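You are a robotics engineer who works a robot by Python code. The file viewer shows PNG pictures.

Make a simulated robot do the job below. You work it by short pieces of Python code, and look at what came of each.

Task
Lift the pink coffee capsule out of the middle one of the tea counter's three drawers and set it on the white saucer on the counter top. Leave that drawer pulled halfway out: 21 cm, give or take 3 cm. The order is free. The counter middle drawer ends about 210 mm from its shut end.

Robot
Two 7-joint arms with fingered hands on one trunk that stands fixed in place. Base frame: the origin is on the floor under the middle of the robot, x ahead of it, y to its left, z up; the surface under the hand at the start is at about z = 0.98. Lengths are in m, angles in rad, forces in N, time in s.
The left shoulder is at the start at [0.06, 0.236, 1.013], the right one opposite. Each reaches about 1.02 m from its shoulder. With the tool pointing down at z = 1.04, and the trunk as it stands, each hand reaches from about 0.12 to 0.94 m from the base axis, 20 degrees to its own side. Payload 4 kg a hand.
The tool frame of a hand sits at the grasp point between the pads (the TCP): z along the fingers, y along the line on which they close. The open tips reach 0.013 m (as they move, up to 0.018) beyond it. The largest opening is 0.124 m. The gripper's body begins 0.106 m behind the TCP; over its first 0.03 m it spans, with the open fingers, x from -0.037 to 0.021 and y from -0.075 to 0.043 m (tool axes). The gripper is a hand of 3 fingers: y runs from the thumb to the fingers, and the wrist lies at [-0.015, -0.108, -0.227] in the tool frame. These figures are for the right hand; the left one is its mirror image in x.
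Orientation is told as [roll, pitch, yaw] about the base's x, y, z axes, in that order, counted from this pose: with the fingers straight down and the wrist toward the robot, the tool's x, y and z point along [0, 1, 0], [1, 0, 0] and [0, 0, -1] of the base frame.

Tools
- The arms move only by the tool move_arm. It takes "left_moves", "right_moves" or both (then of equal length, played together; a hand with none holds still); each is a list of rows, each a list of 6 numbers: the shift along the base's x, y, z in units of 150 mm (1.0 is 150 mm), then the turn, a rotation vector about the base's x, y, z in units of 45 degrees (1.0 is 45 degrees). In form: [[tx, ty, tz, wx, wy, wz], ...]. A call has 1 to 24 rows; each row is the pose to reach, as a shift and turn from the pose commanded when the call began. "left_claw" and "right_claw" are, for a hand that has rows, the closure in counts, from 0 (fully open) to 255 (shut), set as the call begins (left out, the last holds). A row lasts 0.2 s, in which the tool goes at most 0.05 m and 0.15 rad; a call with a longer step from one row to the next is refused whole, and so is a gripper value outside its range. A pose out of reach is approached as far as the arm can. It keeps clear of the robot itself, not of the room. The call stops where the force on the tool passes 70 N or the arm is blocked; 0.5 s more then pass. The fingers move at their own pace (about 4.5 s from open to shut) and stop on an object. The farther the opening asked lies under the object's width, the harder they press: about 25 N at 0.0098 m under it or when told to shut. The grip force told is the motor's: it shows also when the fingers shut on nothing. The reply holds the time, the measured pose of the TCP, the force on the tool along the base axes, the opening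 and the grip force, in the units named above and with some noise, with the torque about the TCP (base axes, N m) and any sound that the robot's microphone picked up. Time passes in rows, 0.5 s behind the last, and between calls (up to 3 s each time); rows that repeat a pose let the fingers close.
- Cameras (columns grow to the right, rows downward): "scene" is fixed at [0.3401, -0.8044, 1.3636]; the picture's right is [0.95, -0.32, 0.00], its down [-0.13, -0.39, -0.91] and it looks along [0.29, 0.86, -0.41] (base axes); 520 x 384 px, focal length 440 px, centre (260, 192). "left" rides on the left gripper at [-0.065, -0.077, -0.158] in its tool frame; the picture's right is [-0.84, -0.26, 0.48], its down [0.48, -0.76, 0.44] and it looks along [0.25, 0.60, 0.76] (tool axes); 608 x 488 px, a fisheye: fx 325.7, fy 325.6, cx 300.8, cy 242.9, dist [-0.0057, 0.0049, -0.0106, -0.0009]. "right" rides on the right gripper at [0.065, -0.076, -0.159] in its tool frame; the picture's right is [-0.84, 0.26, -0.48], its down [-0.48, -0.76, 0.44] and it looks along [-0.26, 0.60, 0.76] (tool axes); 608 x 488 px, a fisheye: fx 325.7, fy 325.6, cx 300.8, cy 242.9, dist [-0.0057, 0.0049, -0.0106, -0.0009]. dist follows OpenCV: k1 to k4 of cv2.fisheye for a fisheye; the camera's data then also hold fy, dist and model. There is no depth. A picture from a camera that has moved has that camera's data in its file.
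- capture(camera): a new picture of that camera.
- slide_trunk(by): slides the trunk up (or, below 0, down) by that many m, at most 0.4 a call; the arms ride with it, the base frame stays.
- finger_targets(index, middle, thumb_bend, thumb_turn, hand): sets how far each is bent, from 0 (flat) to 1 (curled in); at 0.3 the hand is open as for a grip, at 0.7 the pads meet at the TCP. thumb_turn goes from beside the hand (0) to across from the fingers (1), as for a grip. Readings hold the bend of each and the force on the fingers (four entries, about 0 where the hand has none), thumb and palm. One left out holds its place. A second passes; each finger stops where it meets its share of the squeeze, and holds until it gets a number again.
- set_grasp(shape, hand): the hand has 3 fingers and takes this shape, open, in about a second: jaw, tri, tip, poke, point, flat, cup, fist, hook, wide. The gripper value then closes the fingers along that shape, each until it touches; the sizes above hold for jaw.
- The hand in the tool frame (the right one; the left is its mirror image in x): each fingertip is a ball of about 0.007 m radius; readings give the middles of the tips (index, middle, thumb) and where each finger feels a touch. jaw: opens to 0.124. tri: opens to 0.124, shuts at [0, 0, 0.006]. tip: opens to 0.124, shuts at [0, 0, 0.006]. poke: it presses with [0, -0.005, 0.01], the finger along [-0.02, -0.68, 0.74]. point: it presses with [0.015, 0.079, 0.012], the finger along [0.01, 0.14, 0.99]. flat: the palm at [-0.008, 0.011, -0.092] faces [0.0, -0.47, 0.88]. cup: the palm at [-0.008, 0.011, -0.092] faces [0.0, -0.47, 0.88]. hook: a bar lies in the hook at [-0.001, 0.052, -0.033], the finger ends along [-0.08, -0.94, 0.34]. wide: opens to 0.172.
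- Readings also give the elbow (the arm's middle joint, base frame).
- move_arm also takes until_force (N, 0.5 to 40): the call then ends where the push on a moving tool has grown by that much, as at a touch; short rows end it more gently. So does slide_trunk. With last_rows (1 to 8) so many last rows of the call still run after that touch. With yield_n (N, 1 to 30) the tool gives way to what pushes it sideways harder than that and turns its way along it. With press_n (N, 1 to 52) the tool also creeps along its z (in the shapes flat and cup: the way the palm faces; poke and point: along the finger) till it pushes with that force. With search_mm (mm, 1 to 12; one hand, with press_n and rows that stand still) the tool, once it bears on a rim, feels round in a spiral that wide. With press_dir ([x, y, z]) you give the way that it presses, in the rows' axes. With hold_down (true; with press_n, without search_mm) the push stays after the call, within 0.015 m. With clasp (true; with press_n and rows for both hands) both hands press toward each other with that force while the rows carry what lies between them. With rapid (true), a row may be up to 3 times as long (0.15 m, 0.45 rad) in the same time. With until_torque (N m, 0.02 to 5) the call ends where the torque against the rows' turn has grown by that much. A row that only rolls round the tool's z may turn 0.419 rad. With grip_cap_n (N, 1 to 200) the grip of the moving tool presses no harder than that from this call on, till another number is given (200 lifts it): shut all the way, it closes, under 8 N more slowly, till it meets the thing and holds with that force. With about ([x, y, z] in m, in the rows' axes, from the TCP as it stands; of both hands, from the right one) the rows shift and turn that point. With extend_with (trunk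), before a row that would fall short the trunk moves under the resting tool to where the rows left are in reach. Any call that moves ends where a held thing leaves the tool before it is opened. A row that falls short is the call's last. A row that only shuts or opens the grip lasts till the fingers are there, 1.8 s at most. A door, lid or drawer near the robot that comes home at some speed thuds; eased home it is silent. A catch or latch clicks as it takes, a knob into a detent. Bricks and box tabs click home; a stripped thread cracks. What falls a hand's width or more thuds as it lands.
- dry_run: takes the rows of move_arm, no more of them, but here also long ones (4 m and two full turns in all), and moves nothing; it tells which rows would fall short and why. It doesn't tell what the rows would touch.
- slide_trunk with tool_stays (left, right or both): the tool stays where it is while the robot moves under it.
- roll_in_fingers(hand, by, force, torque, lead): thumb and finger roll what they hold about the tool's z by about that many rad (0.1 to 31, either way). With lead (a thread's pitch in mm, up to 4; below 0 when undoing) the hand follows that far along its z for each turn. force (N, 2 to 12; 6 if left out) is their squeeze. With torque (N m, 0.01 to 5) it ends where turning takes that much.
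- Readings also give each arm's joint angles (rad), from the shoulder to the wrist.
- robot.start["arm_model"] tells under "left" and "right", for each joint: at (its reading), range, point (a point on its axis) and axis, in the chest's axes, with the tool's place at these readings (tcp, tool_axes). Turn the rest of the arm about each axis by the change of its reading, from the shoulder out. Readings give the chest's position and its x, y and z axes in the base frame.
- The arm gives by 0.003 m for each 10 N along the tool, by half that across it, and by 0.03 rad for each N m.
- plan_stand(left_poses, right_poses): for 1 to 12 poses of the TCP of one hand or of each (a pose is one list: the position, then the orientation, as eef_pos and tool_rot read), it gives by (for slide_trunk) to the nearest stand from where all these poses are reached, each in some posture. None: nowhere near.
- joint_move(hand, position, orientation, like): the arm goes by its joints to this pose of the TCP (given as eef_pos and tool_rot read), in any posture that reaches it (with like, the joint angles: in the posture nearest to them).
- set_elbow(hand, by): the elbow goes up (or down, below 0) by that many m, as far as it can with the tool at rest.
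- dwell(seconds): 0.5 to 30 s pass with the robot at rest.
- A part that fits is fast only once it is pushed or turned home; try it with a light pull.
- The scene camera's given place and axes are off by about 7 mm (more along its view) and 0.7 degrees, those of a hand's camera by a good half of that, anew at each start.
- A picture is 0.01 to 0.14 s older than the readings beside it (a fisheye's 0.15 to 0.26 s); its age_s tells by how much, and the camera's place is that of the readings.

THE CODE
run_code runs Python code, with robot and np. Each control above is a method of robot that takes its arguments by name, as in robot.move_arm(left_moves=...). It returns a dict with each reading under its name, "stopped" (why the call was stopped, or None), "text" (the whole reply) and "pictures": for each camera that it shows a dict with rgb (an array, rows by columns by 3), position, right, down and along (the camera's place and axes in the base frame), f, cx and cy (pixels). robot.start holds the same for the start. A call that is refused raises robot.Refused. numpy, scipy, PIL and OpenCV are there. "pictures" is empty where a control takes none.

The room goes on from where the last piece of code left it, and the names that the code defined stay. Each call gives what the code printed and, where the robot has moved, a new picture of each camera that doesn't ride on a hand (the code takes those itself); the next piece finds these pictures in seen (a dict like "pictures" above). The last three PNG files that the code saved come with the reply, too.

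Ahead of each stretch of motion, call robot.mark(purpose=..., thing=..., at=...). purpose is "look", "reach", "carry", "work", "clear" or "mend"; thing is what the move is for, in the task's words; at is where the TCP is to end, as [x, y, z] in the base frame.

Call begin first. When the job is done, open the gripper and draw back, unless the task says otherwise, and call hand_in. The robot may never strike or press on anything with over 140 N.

Request:
begin()

```text
The code runs in /workdir/runs/start0.
time_s: 0.0
left_eef_pos: [0.4907, 0.2543, 1.1651]
left_tool_rot: [0.001, 0.002, 0.0]
left_wrist_force: [-0.6, -0.3, -0.8]
left_torque: [0.02, 0.04, 0.0]
left_finger_gap: 0.1239
left_finger_force: 0.1
left_shape: jaw
left_bend: [0.3, 0.3, 0.3, 0.98]
left_finger forces: [0.1, 0.0, 0.0, 0.1, 0.0, 0.0]
left_fingertips: [[-0.0077, 0.0684, 0.0044], [0.0094, 0.0694, 0.0051], [-0.0005, -0.0693, 0.0023]]
left_joint angles: [-0.038, -0.195, 0.22, 1.944, -0.525, 0.869, 0.384]
left_elbow: [0.0194, 0.3639, 1.3868]
right_eef_pos: [0.7008, -0.2517, 1.1996]
right_tool_rot: [0.001, 0.001, 0.0]
right_wrist_force: [-0.1, -0.1, 2.1]
right_torque: [-0.01, 0.03, 0.02]
right_finger_gap: 0.1238
right_finger_force: 0.1
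right_shape: jaw
right_bend: [0.3, 0.3, 0.3, 0.98]
right_finger forces: [0.0, 0.0, 0.0, 0.1, 0.1, 0.0]
right_fingertips: [[0.0078, 0.0692, 0.0054], [-0.0094, 0.0689, 0.0056], [-0.0003, -0.0685, 0.0024]]
right_joint angles: [-0.183, 0.349, 0.037, 1.218, -0.499, 1.018, 0.241]
right_elbow: [0.2282, -0.3266, 1.3629]
trunk travel left (down, up): [-0.376, 0.214]
chest position: [0.0014, -0.0006, 1.0122]
chest axes: [[1.0, -0.0002, -0.0014], [0.0002, 1.0, -0.0001], [0.0014, 0.0001, 1.0]]
at 0 s; pictures: scene
```

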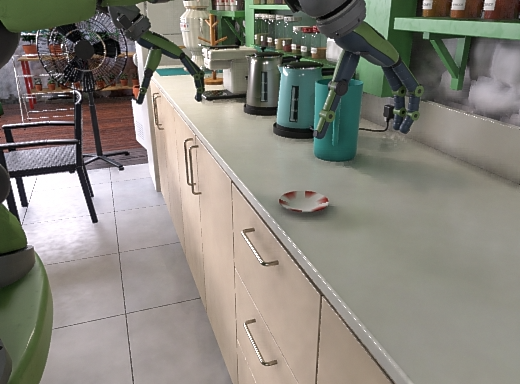

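```python
from PIL import Image
import json
print({k:v for k,v in robot.start.items() if k not in('pictures','text')})
P={}
for c in ['scene','left','right']:
    r=robot.capture(camera=c)
    p=r['pictures'][c];P[c]=p
    print(c,{k:v for k,v in p.items() if k!='rgb'})
    im=Image.fromarray(p['rgb']);im=im.resize((im.width*2,im.height*2),Image.LANCZOS);im.save(c+'0.png')
```

```text
{'stopped': None, 'time_s': 0.0, 'left_eef_pos': [0.4907, 0.2543, 1.1651], 'left_tool_rot': [0.001, 0.002, 0.0], 'left_wrist_force': [-0.6, -0.3, -0.8], 'left_torque': [0.02, 0.04, 0.0], 'left_finger_gap': 0.1239, 'left_finger_force': 0.1, 'left_shape': 'jaw', 'left_bend': [0.3, 0.3, 0.3, 0.98], 'left_finger forces': [0.1, 0.0, 0.0, 0.1, 0.0, 0.0], 'left_fingertips': [[-0.0077, 0.0684, 0.0044], [0.0094, 0.0694, 0.0051], [-0.0005, -0.0693, 0.0023]], 'left_joint angles': [-0.038, -0.195, 0.22, 1.944, -0.525, 0.869, 0.384], 'left_elbow': [0.0194, 0.3639, 1.3868], 'right_eef_pos': [0.7008, -0.2517, 1.1996], 'right_tool_rot': [0.001, 0.001, 0.0], 'right_wrist_force': [-0.1, -0.1, 2.1], 'right_torque': [-0.01, 0.03, 0.02], 'right_finger_gap': 0.1238, 'right_finger_force': 0.1, 'right_shape': 'jaw', 'right_bend': [0.3, 0.3, 0.3, 0.98], 'right_finger forces': [0.0, 0.0, 0.0, 0.1, 0.1, 0.0], 'right_fingertips': [[0.0078, 0.0692, 0.0054], [-0.0094, 0.0689, 0.0056], [-0.0003, -0.0685, 0.0024]], 'right_joint angles': [-0.183, 0.349, 0.037, 1.218, -0.499, 1.018, 0.241], 'right_elbow': [0.2282, -0.3266, 1.3629], 'trunk travel left (down, up)': [-0.376, 0.214], 'chest position': [0.0014, -0.0006, 1.0122], 'chest axes': [[1.0, -0.0002, -0.0014], [0.0002, 1.0, -0.0001], [0.0014, 0.0001, 1.0]], 'arm_model': {'left': {'at': [-0.03787, -0.1953, 0.21921, 1.94447, -0.52569, 0.869, 0.38397], 'range': [[-2.25147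, 2.25147], [-1.46608, 2.05949], [-2.56563, 2.56563], [0.03491, 2.56563], [-2.86234, 2.86234], [-2.00713, 2.00713], [-3.00197, 3.00197]], 'point': [[0.0588, 0.1765, -0.1613], [0.0585, 0.2355, 0.0004], [0.0352, 0.2764, 0.11], [0.0181, 0.3652, 0.3761], [0.138, 0.3412, 0.4031], [0.379, 0.2688, 0.381], [0.4212, 0.2688, 0.3252]], 'axis': [[-0.0014, 0.3428, 0.9394], [0.0384, 0.9387, -0.3425], [0.1953, -0.3432, -0.9188], [0.2505, 0.9231, -0.2916], [-0.9541, 0.2866, 0.0875], [0.2992, 0.9271, 0.2258], [-0.6034, 0.0005, 0.7975]], 'slides': [False, False, False, False, False, False, False], 'tcp': [0.487, 0.2536, 0.1545], 'tool_axes': [[0.0005, 1.0, -0.0002], [1.0, -0.0005, 0.002], [0.002, -0.0002, -1.0]]}, 'right': {'at': [-0.18396, 0.34872, 0.03683, 1.21876, -0.49951, 1.01718, 0.24051], 'range': [[-2.25147, 2.25147], [-1.46608, 2.05949], [-2.56563, 2.56563], [0.03491, 2.56563], [-2.86234, 2.86234], [-2.00713, 2.00713], [-3.00197, 3.00197]], 'point': [[0.0588, -0.1766, -0.1613], [0.0585, -0.2357, 0.0004], [0.0984, -0.2671, 0.1083], [0.2276, -0.3282, 0.3503], [0.3435, -0.3181, 0.3964], [0.59, -0.267, 0.4164], [0.6323, -0.267, 0.3606]], 'axis': [[0.0014, 0.343, -0.9394], [-0.1834, 0.9235, 0.3369], [0.3346, -0.2637, 0.9048], [-0.2173, 0.9126, 0.3463], [0.9761, 0.2024, 0.0791], [-0.1898, 0.9713, -0.1437], [0.6032, -0.0002, -0.7976]], 'slides': [False, False, False, False, False, False, False], 'tcp': [0.698, -0.2519, 0.1899], 'tool_axes': [[0.0002, 1.0, -0.0001], [1.0, -0.0002, 0.0018], [0.0018, -0.0001, -1.0]]}}}
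scene {'position': array([ 0.3401, -0.8044,  1.3636]), 'right': array([ 0.9463, -0.3232,  0.    ]), 'down': array([-0.1334, -0.3906, -0.9109]), 'along': array([ 0.2944,  0.862 , -0.4127]), 'f': 440.3, 'cx': 260.0, 'cy': 192.0, 'age_s': 0.029}
left {'position': array([0.4127, 0.1892, 1.3252]), 'right': array([-0.2571, -0.8383, -0.4809]), 'down': array([-0.7594,  0.483 , -0.4358]), 'along': array([ 0.5975,  0.2531, -0.7608]), 'f': 325.7, 'cx': 300.8, 'cy': 242.9, 'fy': 325.6, 'dist': array([-0.0057,  0.0049, -0.0106, -0.0009]), 'model': 'fisheye', 'age_s': 0.228}
right {'position': array([ 0.6252, -0.1865,  1.36  ]), 'right': array([ 0.2558, -0.8382,  0.4817]), 'down': array([-0.7607, -0.4819, -0.4348]), 'along': array([ 0.5966, -0.2553, -0.7608]), 'f': 325.7, 'cx': 300.8, 'cy': 242.9, 'fy': 325.6, 'dist': array([-0.0057,  0.0049, -0.0106, -0.0009]), 'model': 'fisheye', 'age_s': 0.166}
at 0 s; pictures: scene0.png, left0.png, right0.png
```

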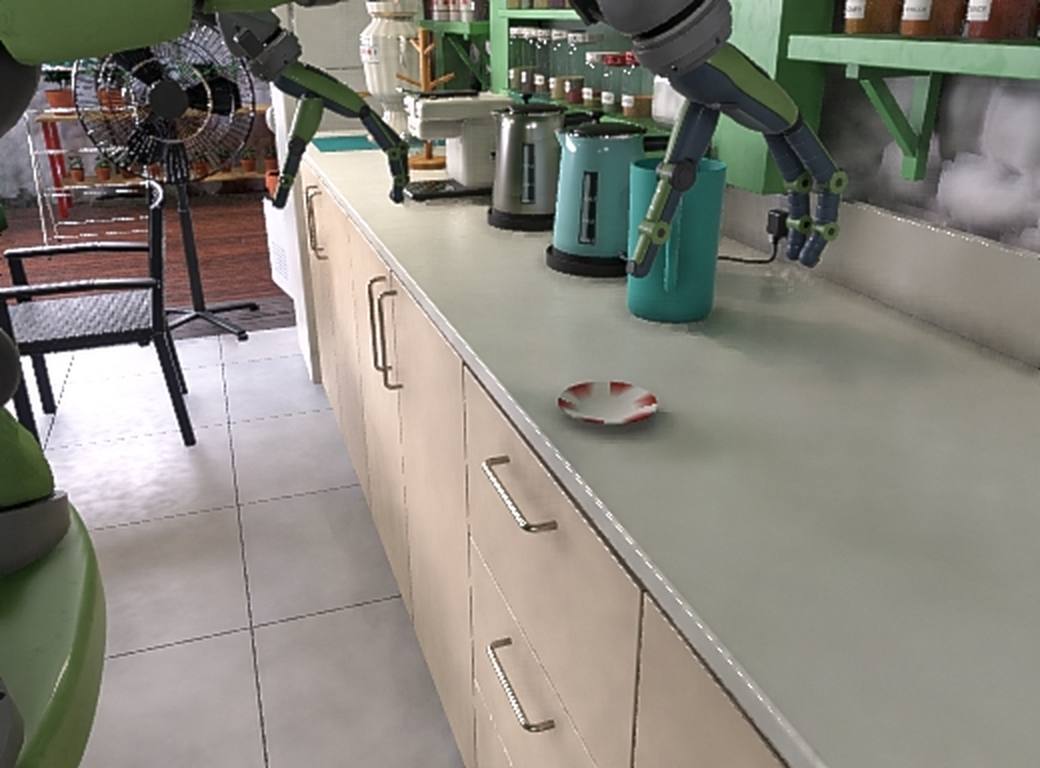

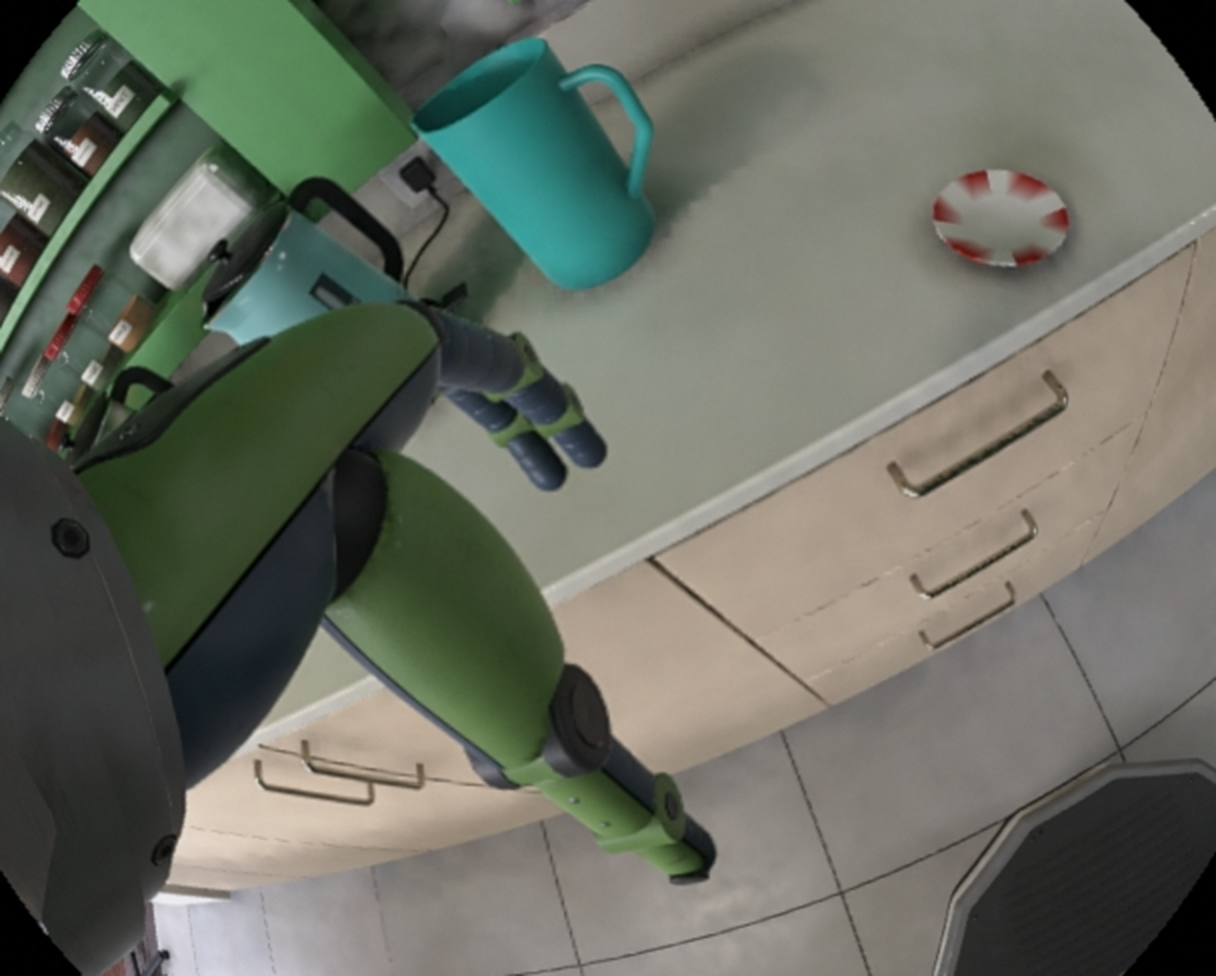

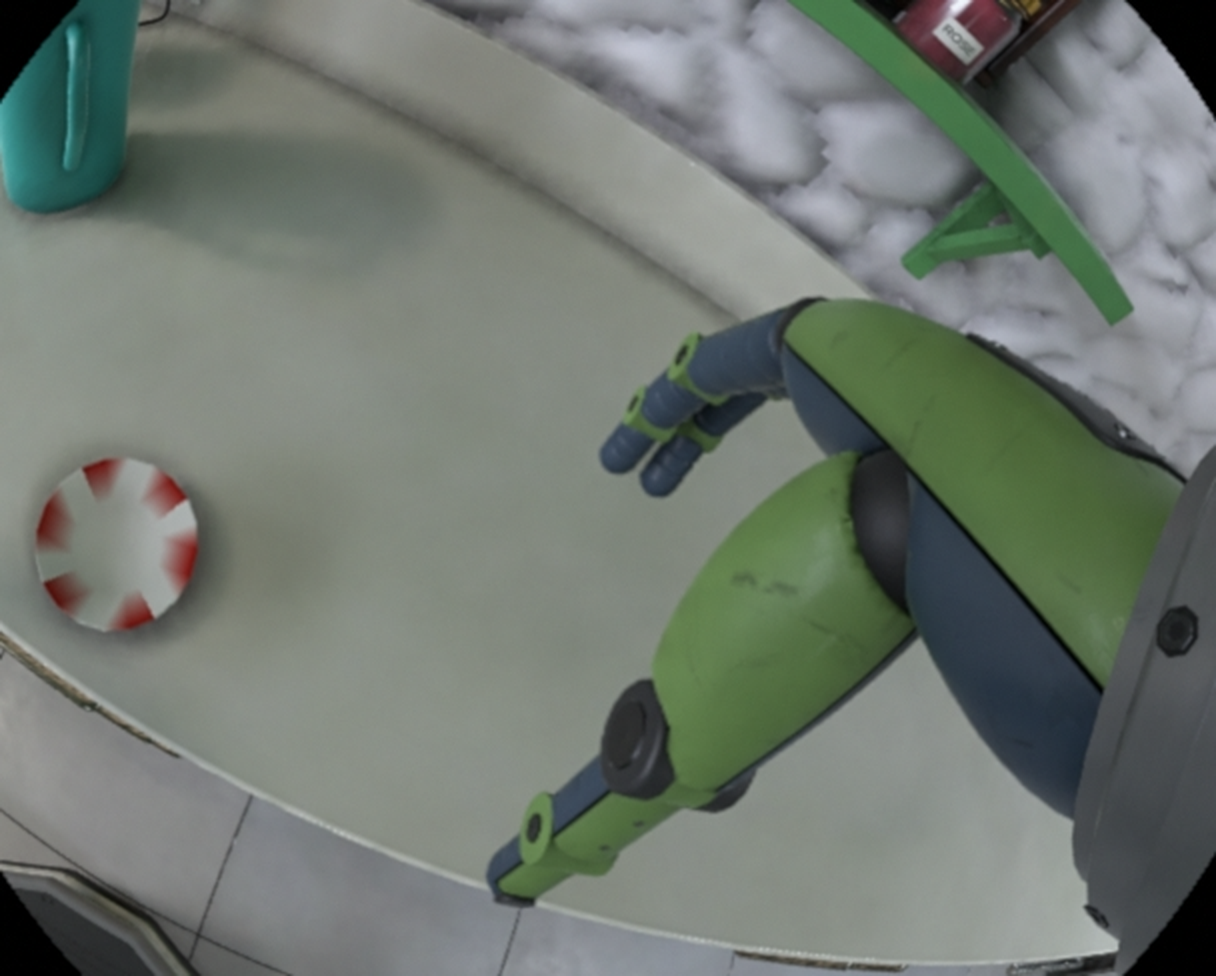

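```python
import cv2
from scipy.spatial.transform import Rotation as Rot
def ray(p,u,v):
    if p.get('model')=='fisheye':
        K=np.array([[p['f'],0,p['cx']],[0,p['fy'],p['cy']],[0,0,1.]])
        x=(u-p['cx'])/p['f'];y=(v-p['cy'])/p['fy'];td=np.hypot(x,y);k=p['dist'];t=td
        for _ in range(30):
            t=td/(1+k[0]*t**2+k[1]*t**4+k[2]*t**6+k[3]*t**8)
        d=np.array([x/td*np.sin(t),y/td*np.sin(t),np.cos(t)]) if td>1e-9 else np.array([0,0,1.])
    else:
        d=np.array([(u-p['cx'])/p['f'],(v-p['cy'])/p['f'],1.])
    w=d[0]*np.array(p['right'])+d[1]*np.array(p['down'])+d[2]*np.array(p['along'])
    return np.array(p['position']),w/np.linalg.norm(w)
def proj(p,X):
    d=np.array(X)-p['position'];x,y,z=d@p['right'],d@p['down'],d@p['along']
    if p.get('model')=='fisheye':
        r=np.hypot(x,y);t=np.arctan2(r,z);k=p['dist'];td=t*(1+k[0]*t**2+k[1]*t**4+k[2]*t**6+k[3]*t**8)
        return np.array([p['cx']+p['f']*td*x/r,p['cy']+p['fy']*td*y/r])
    return np.array([p['cx']+p['f']*x/z,p['cy']+p['f']*y/z])
def tri(*obs):
    A=np.zeros((3,3));b=np.zeros(3);rs=[]
    for p,u,v in obs:
        o,d=ray(p,u,v);M=np.eye(3)-np.outer(d,d);A+=M;b+=M@o;rs.append((o,M))
    X=np.linalg.solve(A,b)
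    return X,[round(float(np.linalg.norm(M@(X-o))),4) for o,M in rs]
def hit(p,u,v,ax,val):
    o,d=ray(p,u,v);return o+d*(val-o[ax])/d[ax]
def crop(p,u0,v0,u1,v1,s,name,pts=[]):
    from PIL import ImageDraw
    im=Image.fromarray(p['rgb']).crop((u0,v0,u1,v1)).resize(((u1-u0)*s,(v1-v0)*s),Image.BICUBIC)
    d=ImageDraw.Draw(im)
    st=10 if s>=5 else 20
    for u in range((u0//st+1)*st,u1,st):
        d.line([((u-u0+.5)*s,0),((u-u0+.5)*s,8)],fill='yellow');d.text(((u-u0+.5)*s-8,9),str(u),fill='blue')
    for v in range((v0//st+1)*st,v1,st):
        d.line([(0,(v-v0+.5)*s),(8,(v-v0+.5)*s)],fill='yellow');d.text((10,(v-v0+.5)*s-5),str(v),fill='blue')
    for X in pts:
        u,v=proj(p,X);x=(u-u0+.5)*s;y=(v-v0+.5)*s
        d.ellipse([x-3,y-3,x+3,y+3],outline='red')
    im.save(name)
np.set_printoptions(precision=4,suppress=True)
crop(P['scene'],220,170,350,384,5,'a.png')
crop(P['left'],420,160,560,340,6,'b.png')
```

```text
at 0 s; pictures: a.png, b.png
```

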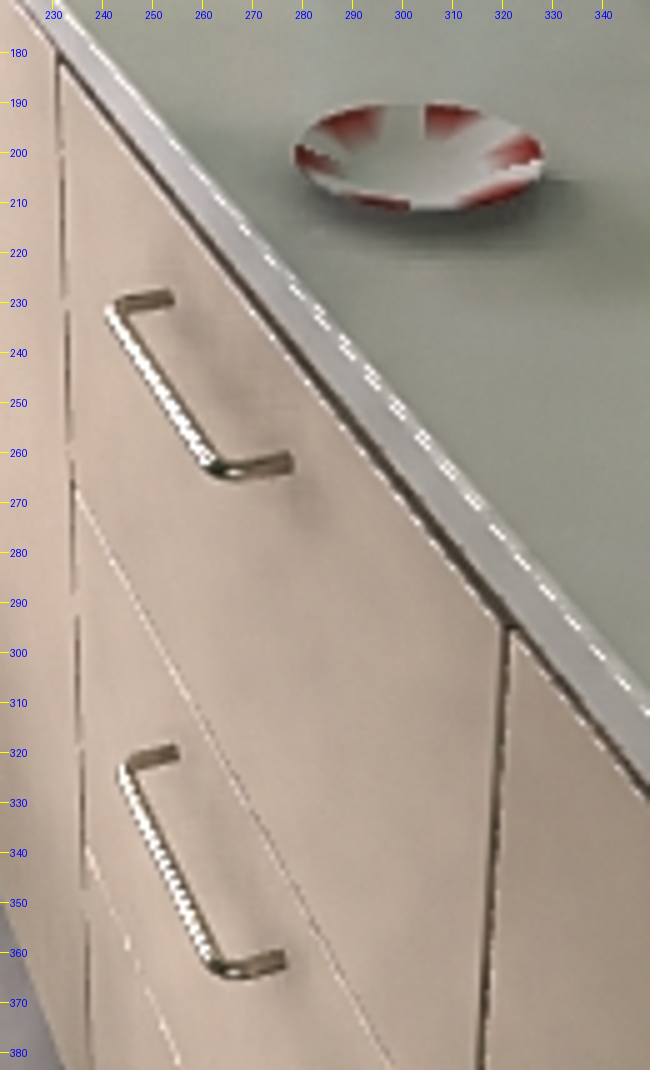

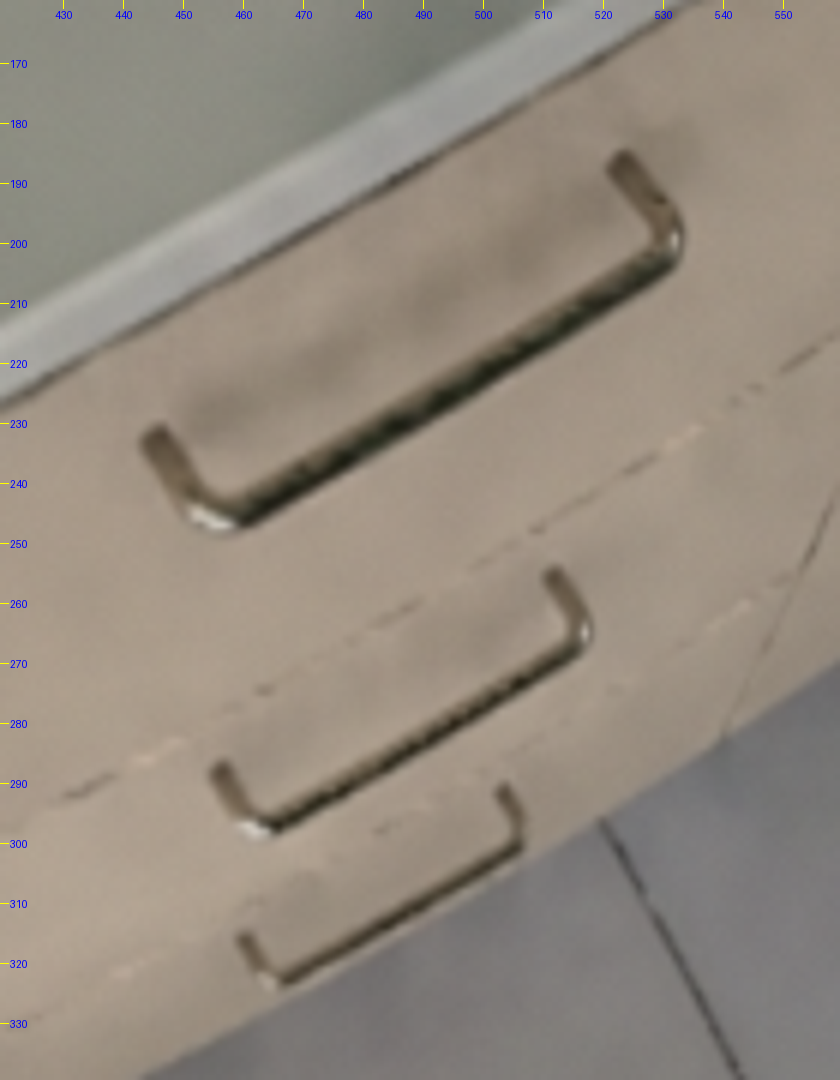

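```python
S,L,R=P['scene'],P['left'],P['right']
for n,a,b in [('top L foot',(254,228.7),(444.5,231.5)),('top R foot',(277.7,261.7),(522.5,185.5)),
 ('top L corner',(241,230.5),(454,249)),('top R corner',(262.5,264.5),(534,201)),
 ('mid L foot',(255,319.5),(455.5,287)),('mid R foot',(276.5,361),(511,254.5)),
 ('mid L corner',(243.5,322.3),(462,299)),('mid R corner',(262.5,364.5),(518.5,266)),
 ('dr TL',(231.3,180.5),(325,279.5)),('dr TR',(321.5,294.5),(598,120)),
 ('saucer',(303.3,200.7),(500.5,108.5))]:
    print(n,*tri((S,*a),(L,*b)))
print(tri((S,303.3,200.7),(L,500.5,108.5),(R,58,272)),tri((L,500.5,108.5),(R,58,272)))
```

```text
top L foot [0.6499 0.1092 0.8352] [0.0152, 0.0152]
top R foot [ 0.6483 -0.0546  0.839 ] [0.013, 0.013]
top L corner [0.616  0.111  0.8337] [0.014, 0.014]
top R corner [ 0.6138 -0.0534  0.8376] [0.0125, 0.0125]
mid L foot [0.6522 0.1102 0.5458] [0.0149, 0.0149]
mid R foot [ 0.6514 -0.0537  0.5497] [0.0129, 0.0129]
mid L corner [0.6184 0.1101 0.5445] [0.0141, 0.0141]
mid R corner [ 0.6156 -0.0537  0.5498] [0.0131, 0.0131]
dr TL [0.6502 0.3146 0.8845] [0.0164, 0.0164]
dr TR [ 0.6479 -0.2538  0.8941] [0.0089, 0.0089]
saucer [ 0.7024 -0.0492  0.976 ] [0.012, 0.012]
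(array([ 0.7047, -0.0464,  0.9764]), [0.0139, 0.0105, 0.005]) (array([ 0.7067, -0.0465,  0.9882]), [0.0009, 0.0009])
at 0 s; pictures: none, as the robot has not moved
```

```python
R0=np.array([[0,1,0],[1,0,0],[0,0,-1.]]).T
def toolR(rpy): return Rot.from_euler('xyz',rpy).as_matrix()@R0
def tips(r,h):
    return [np.array(r[h+'_eef_pos'])+toolR(r[h+'_tool_rot'])@np.array(t) for t in r[h+'_fingertips']]
st=robot.start
TL=tips(st,'left');TR=tips(st,'right')
crop(S,120,0,440,170,4,'a.png',TL+TR)
crop(L,230,170,390,460,4,'b.png',TL)
crop(R,220,170,380,460,4,'c.png',TR)
for p,T in[(S,TL+TR),(L,TL),(R,TR)]:print([proj(p,x).round(1) for x in T])
```

```text
[array([204.7,  85.6]), array([203.6,  84.6]), array([145.5,  87.7]), array([406.2, 113. ]), array([412.9, 115.9]), array([328.4, 119.9])]
[array([291.4, 226.2]), array([271.7, 237.5]), array([343.5, 430.9])]
[array([308.3, 228.1]), array([328.1, 240.4]), array([258.1, 433.6])]
at 0 s; pictures: a.png, b.png, c.png
```

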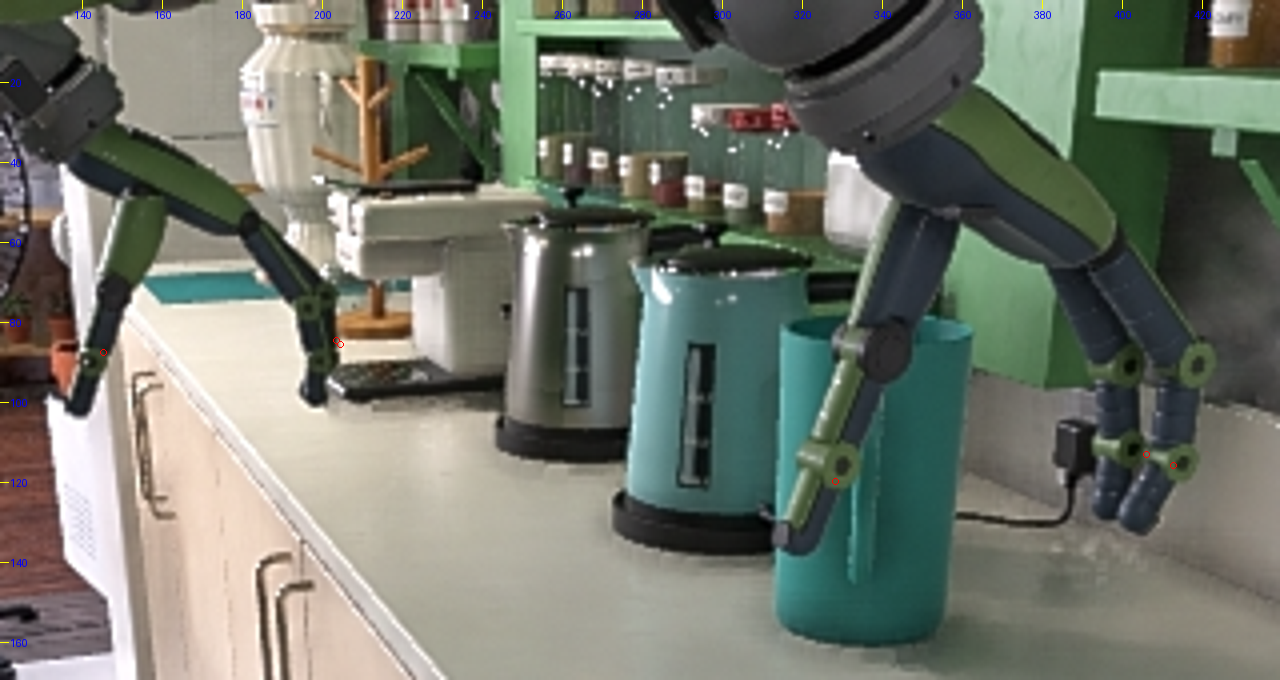

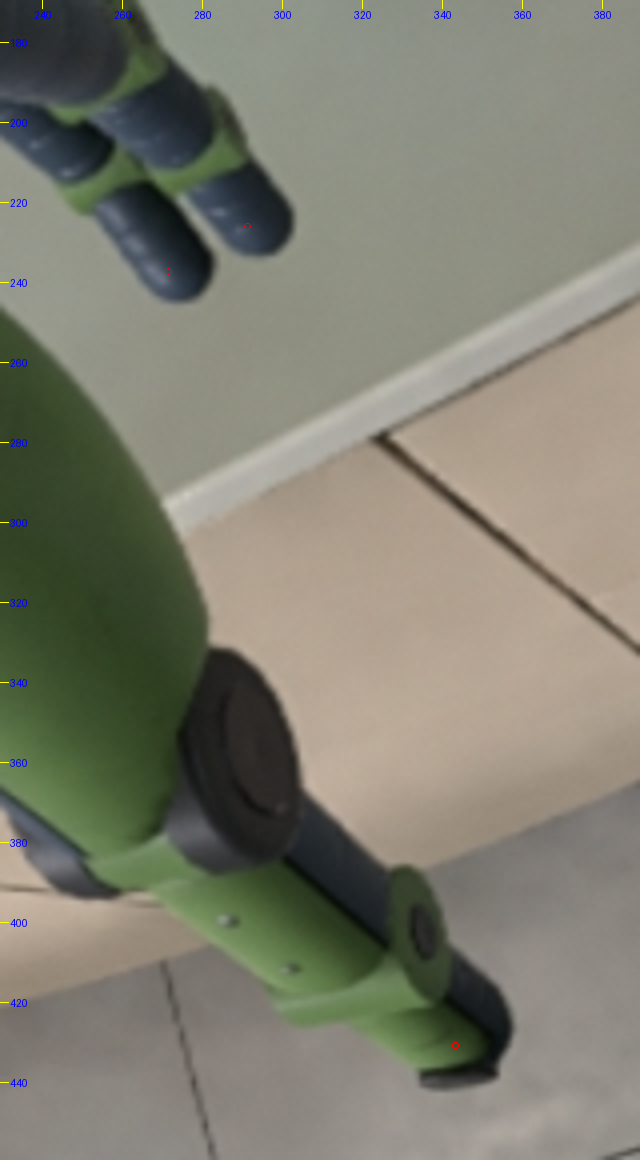

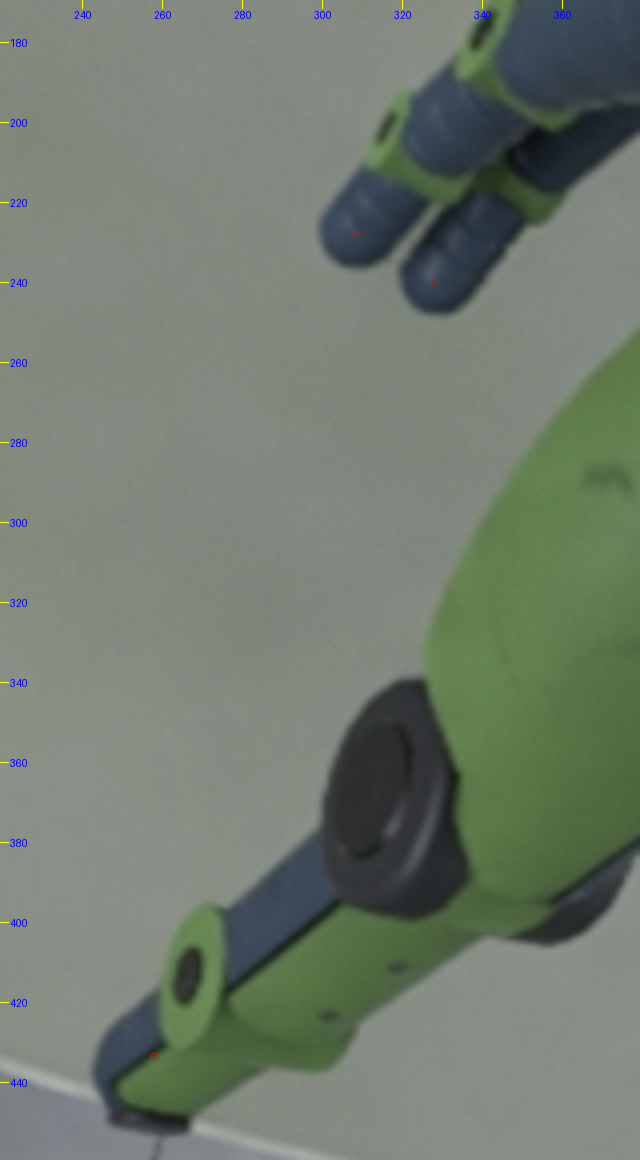

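```python
from scipy.optimize import least_squares
def corr(p,c):
    # c: shift and rotvec in camera axes
    M=np.array([p['right'],p['down'],p['along']]).T
    M2=M@Rot.from_rotvec(c[3:6]).as_matrix()
    q=dict(p);q['position']=np.array(p['position'])+M@c[:3];q['right'],q['down'],q['along']=M2.T
    return q
def model(x):
    xf,sl,yl,yr,z1,z2,z3,so,zt,ytl,ytr,sx,sy,sz=x[18:]
    f=lambda y,z,o=0:np.array([xf+sl*y-o,y+o*sl,z])
    O=[]
    O+=[(0,f(yl,z1),(254,228.7),.7),(1,f(yl,z1),(444.5,231.5),.7),(0,f(yr,z1),(277.7,261.7),.7),(1,f(yr,z1),(522.5,185.5),.7)]
    O+=[(0,f(yl,z1,so),(241,230.5),1),(1,f(yl,z1,so),(454,249),1),(0,f(yr,z1,so),(262.5,264.5),1),(1,f(yr,z1,so),(534,201),1)]
    O+=[(0,f(yl,z2),(255,319.5),.7),(1,f(yl,z2),(455.5,287),.7),(0,f(yr,z2),(276.5,361),.7),(1,f(yr,z2),(511,254.5),.7)]
    O+=[(0,f(yl,z2,so),(243.5,322.3),1),(1,f(yl,z2,so),(462,299),1),(0,f(yr,z2,so),(262.5,364.5),1),(1,f(yr,z2,so),(518.5,266),1)]
    O+=[(1,f(yl,z3),(459.7,315),.7),(1,f(yr,z3),(503,290.5),.7)]
    O+=[(0,f(ytl,zt),(231.3,180.5),1),(1,f(ytl,zt),(324.3,278.7),1),(0,f(ytr,zt),(321.5,294.5),1),(1,f(ytr,zt),(598,120),1.5)]
    s=np.array([sx,sy,sz]);O+=[(0,s,(303.3,200.4),.7),(1,s,(500.3,108.3),1),(2,s,(58.3,272),1)]
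    O+=[(0,(TL[0]+TL[1])/2,(198,97.8),.8),(0,TL[2],(139,100.5),.8),(0,TR[0],(396.3,125),.8),(0,TR[1],(404,128),.8),(0,TR[2],(318.3,133),.8)]
    O+=[(1,TL[0],(294,224.3),1.2),(1,TL[1],(274,235.7),1.2),(1,TL[2],(344.5,426),2),(2,TR[0],(308.3,227.3),1.2),(2,TR[1],(328.7,239),1.2),(2,TR[2],(256,436),2)]
    return O
def res(x):
    C=[corr(p,x[6*i:6*i+6]) for i,p in enumerate([S,L,R])]
    r=[]
    for i,X,uv,s in model(x): r+=list((proj(C[i],X)-uv)/s)
    r+=list(x[:6]/np.array([.007,.007,.012,.012,.012,.012]))
    for i in(1,2): r+=list(x[6*i:6*i+6]/np.array([.003,.003,.005,.007,.007,.007]))
    return np.array(r)
x0=np.r_[np.zeros(18),.65,0,.11,-.054,.84,.55,.26,.035,.89,.31,-.25,.705,-.046,.985]
sol=least_squares(res,x0);x=sol.x
print(x[:18].reshape(3,6));print(dict(zip('xf,sl,yl,yr,z1,z2,z3,so,zt,ytl,ytr,sx,sy,sz'.split(','),x[18:].round(4))))
print(np.sqrt(np.diag(np.linalg.inv(sol.jac.T@sol.jac)))[18:]);print(sol.fun.round(1))
CC={'scene':x[:6],'left':x[6:12],'right':x[12:18]}
```

```text
[[ 0.0074 -0.0049 -0.0019  0.0211  0.007   0.007 ]
 [-0.0024  0.0001 -0.0042 -0.0047  0.0049 -0.0048]
 [ 0.0009  0.0007  0.0027  0.0011 -0.0033  0.0041]]
{'xf': np.float64(0.6525), 'sl': np.float64(0.0038), 'yl': np.float64(0.1106), 'yr': np.float64(-0.0505), 'z1': np.float64(0.857), 'z2': np.float64(0.5776), 'z3': np.float64(0.2997), 'so': np.float64(0.0345), 'zt': np.float64(0.9093), 'ytl': np.float64(0.3108), 'ytr': np.float64(-0.2511), 'sx': np.float64(0.7074), 'sy': np.float64(-0.0482), 'sz': np.float64(0.9909)}
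[0.0014 0.0043 0.0017 0.0018 0.0021 0.0039 0.0101 0.0009 0.0024 0.0022
 0.0028 0.0014 0.0018 0.0019]
[ 0.4 -0.3 -0.1  0.5  0.3 -0.3 -0.6  0.5 -0.1  0.2  0.8 -0.4  0.3 -0.1
  0.3 -0.4  0.2 -0.1 -0.2  0.2 -0.   0.   0.2 -0.1 -0.5 -0.1 -0.1  0.4
  0.5  0.1  0.1 -0.   0.1  0.2 -0.  -0.2  0.3  0.2 -0.1 -0.1 -0.7  0.3
  0.1 -0.6 -0.5  0.8  0.3 -0.6 -0.2 -0.6 -0.5 -0.5  0.  -0.1  0.4  0.2
 -1.  -0.   1.1 -0.4 -0.5  0.4 -0.1  0.   0.2 -0.5 -0.1 -0.1 -0.3  0.6
  0.7 -0.1  1.1 -0.7 -0.2  1.8  0.6  0.6 -0.8  0.  -0.8 -0.7  0.7 -0.7
  0.3  0.2  0.5  0.2 -0.5  0.6]
at 0 s; pictures: none, as the robot has not moved
```

```python
Sc,Lc,Rc=[corr(P[k],CC[k]) for k in('scene','left','right')]
crop(Lc,400,60,608,260,5,'a.png')
crop(Rc,0,210,200,488,4,'b.png')
for uv in[(53,310),(48,275),(35,250),(42,383),(25,235),(10,180)]:
    print(uv,[hit(Sc,*uv,1,y) for y in(-0.2,-0.1,0)])
for uv in[(560,381),(600,380),(505,409),(477,447),(467,485)]:
    print(uv,[hit(Lc,*uv,2,z) for z in(0.1,0.2,0.3,0.4)])
for uv in[(0,431),(30,433),(76,457),(95,480)]:
    print(uv,[hit(Rc,*uv,2,z) for z in(0.1,0.2,0.3,0.4)])
print('counter edge R',[hit(Rc,*uv,2,0.97) for uv in[(0,313),(125,394),(240,443),(420,474)]])
```

```text
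(53, 310) [array([ 0.2322, -0.2   ,  0.9503]), array([ 0.2132, -0.1   ,  0.8813]), array([0.1942, 0.    , 0.8123])]
(48, 275) [array([ 0.2361, -0.2   ,  1.0111]), array([ 0.2178, -0.1   ,  0.9521]), array([0.1995, 0.    , 0.8931])]
(35, 250) [array([ 0.2271, -0.2   ,  1.0543]), array([ 0.2073, -0.1   ,  1.0025]), array([0.1875, 0.    , 0.9506])]
(42, 383) [array([ 0.1933, -0.2   ,  0.8188]), array([ 0.168 , -0.1   ,  0.7281]), array([0.1426, 0.    , 0.6374])]
(25, 235) [array([ 0.2194, -0.2   ,  1.0795]), array([ 0.1983, -0.1   ,  1.0318]), array([0.1772, 0.    , 0.9841])]
(10, 180) [array([ 0.2175, -0.2   ,  1.1605]), array([ 0.1961, -0.1   ,  1.1261]), array([0.1747, 0.    , 1.0918])]
(560, 381) [array([ 0.2863, -0.1348,  0.1   ]), array([ 0.2964, -0.1084,  0.2   ]), array([ 0.3065, -0.0819,  0.3   ]), array([ 0.3166, -0.0555,  0.4   ])]
(600, 380) [array([ 0.1927, -0.2816,  0.1   ]), array([ 0.2105, -0.2432,  0.2   ]), array([ 0.2282, -0.2048,  0.3   ]), array([ 0.2459, -0.1665,  0.4   ])]
(505, 409) [array([0.3038, 0.0883, 0.1   ]), array([0.3125, 0.0966, 0.2   ]), array([0.3212, 0.1049, 0.3   ]), array([0.3299, 0.1132, 0.4   ])]
(477, 447) [array([0.221 , 0.2273, 0.1   ]), array([0.2364, 0.2243, 0.2   ]), array([0.2519, 0.2213, 0.3   ]), array([0.2673, 0.2182, 0.4   ])]
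(467, 485) [array([0.0964, 0.3041, 0.1   ]), array([0.122 , 0.2948, 0.2   ]), array([0.1476, 0.2856, 0.3   ]), array([0.1731, 0.2763, 0.4   ])]
(0, 431) [array([0.2209, 0.2287, 0.1   ]), array([0.2531, 0.1955, 0.2   ]), array([0.2854, 0.1624, 0.3   ]), array([0.3176, 0.1293, 0.4   ])]
(30, 433) [array([0.2966, 0.1118, 0.1   ]), array([0.3228, 0.088 , 0.2   ]), array([0.349 , 0.0641, 0.3   ]), array([0.3753, 0.0403, 0.4   ])]
(76, 457) [array([ 0.3119, -0.0777,  0.1   ]), array([ 0.3369, -0.0865,  0.2   ]), array([ 0.3619, -0.0953,  0.3   ]), array([ 0.3869, -0.1041,  0.4   ])]
(95, 480) [array([ 0.2612, -0.168 ,  0.1   ]), array([ 0.2902, -0.1696,  0.2   ]), array([ 0.3192, -0.1712,  0.3   ]), array([ 0.3483, -0.1728,  0.4   ])]
counter edge R [array([ 0.6261, -0.0002,  0.97  ]), array([ 0.6263, -0.1794,  0.97  ]), array([ 0.6247, -0.3238,  0.97  ]), array([ 0.6338, -0.6395,  0.97  ])]
at 0 s; pictures: a.png, b.png
```

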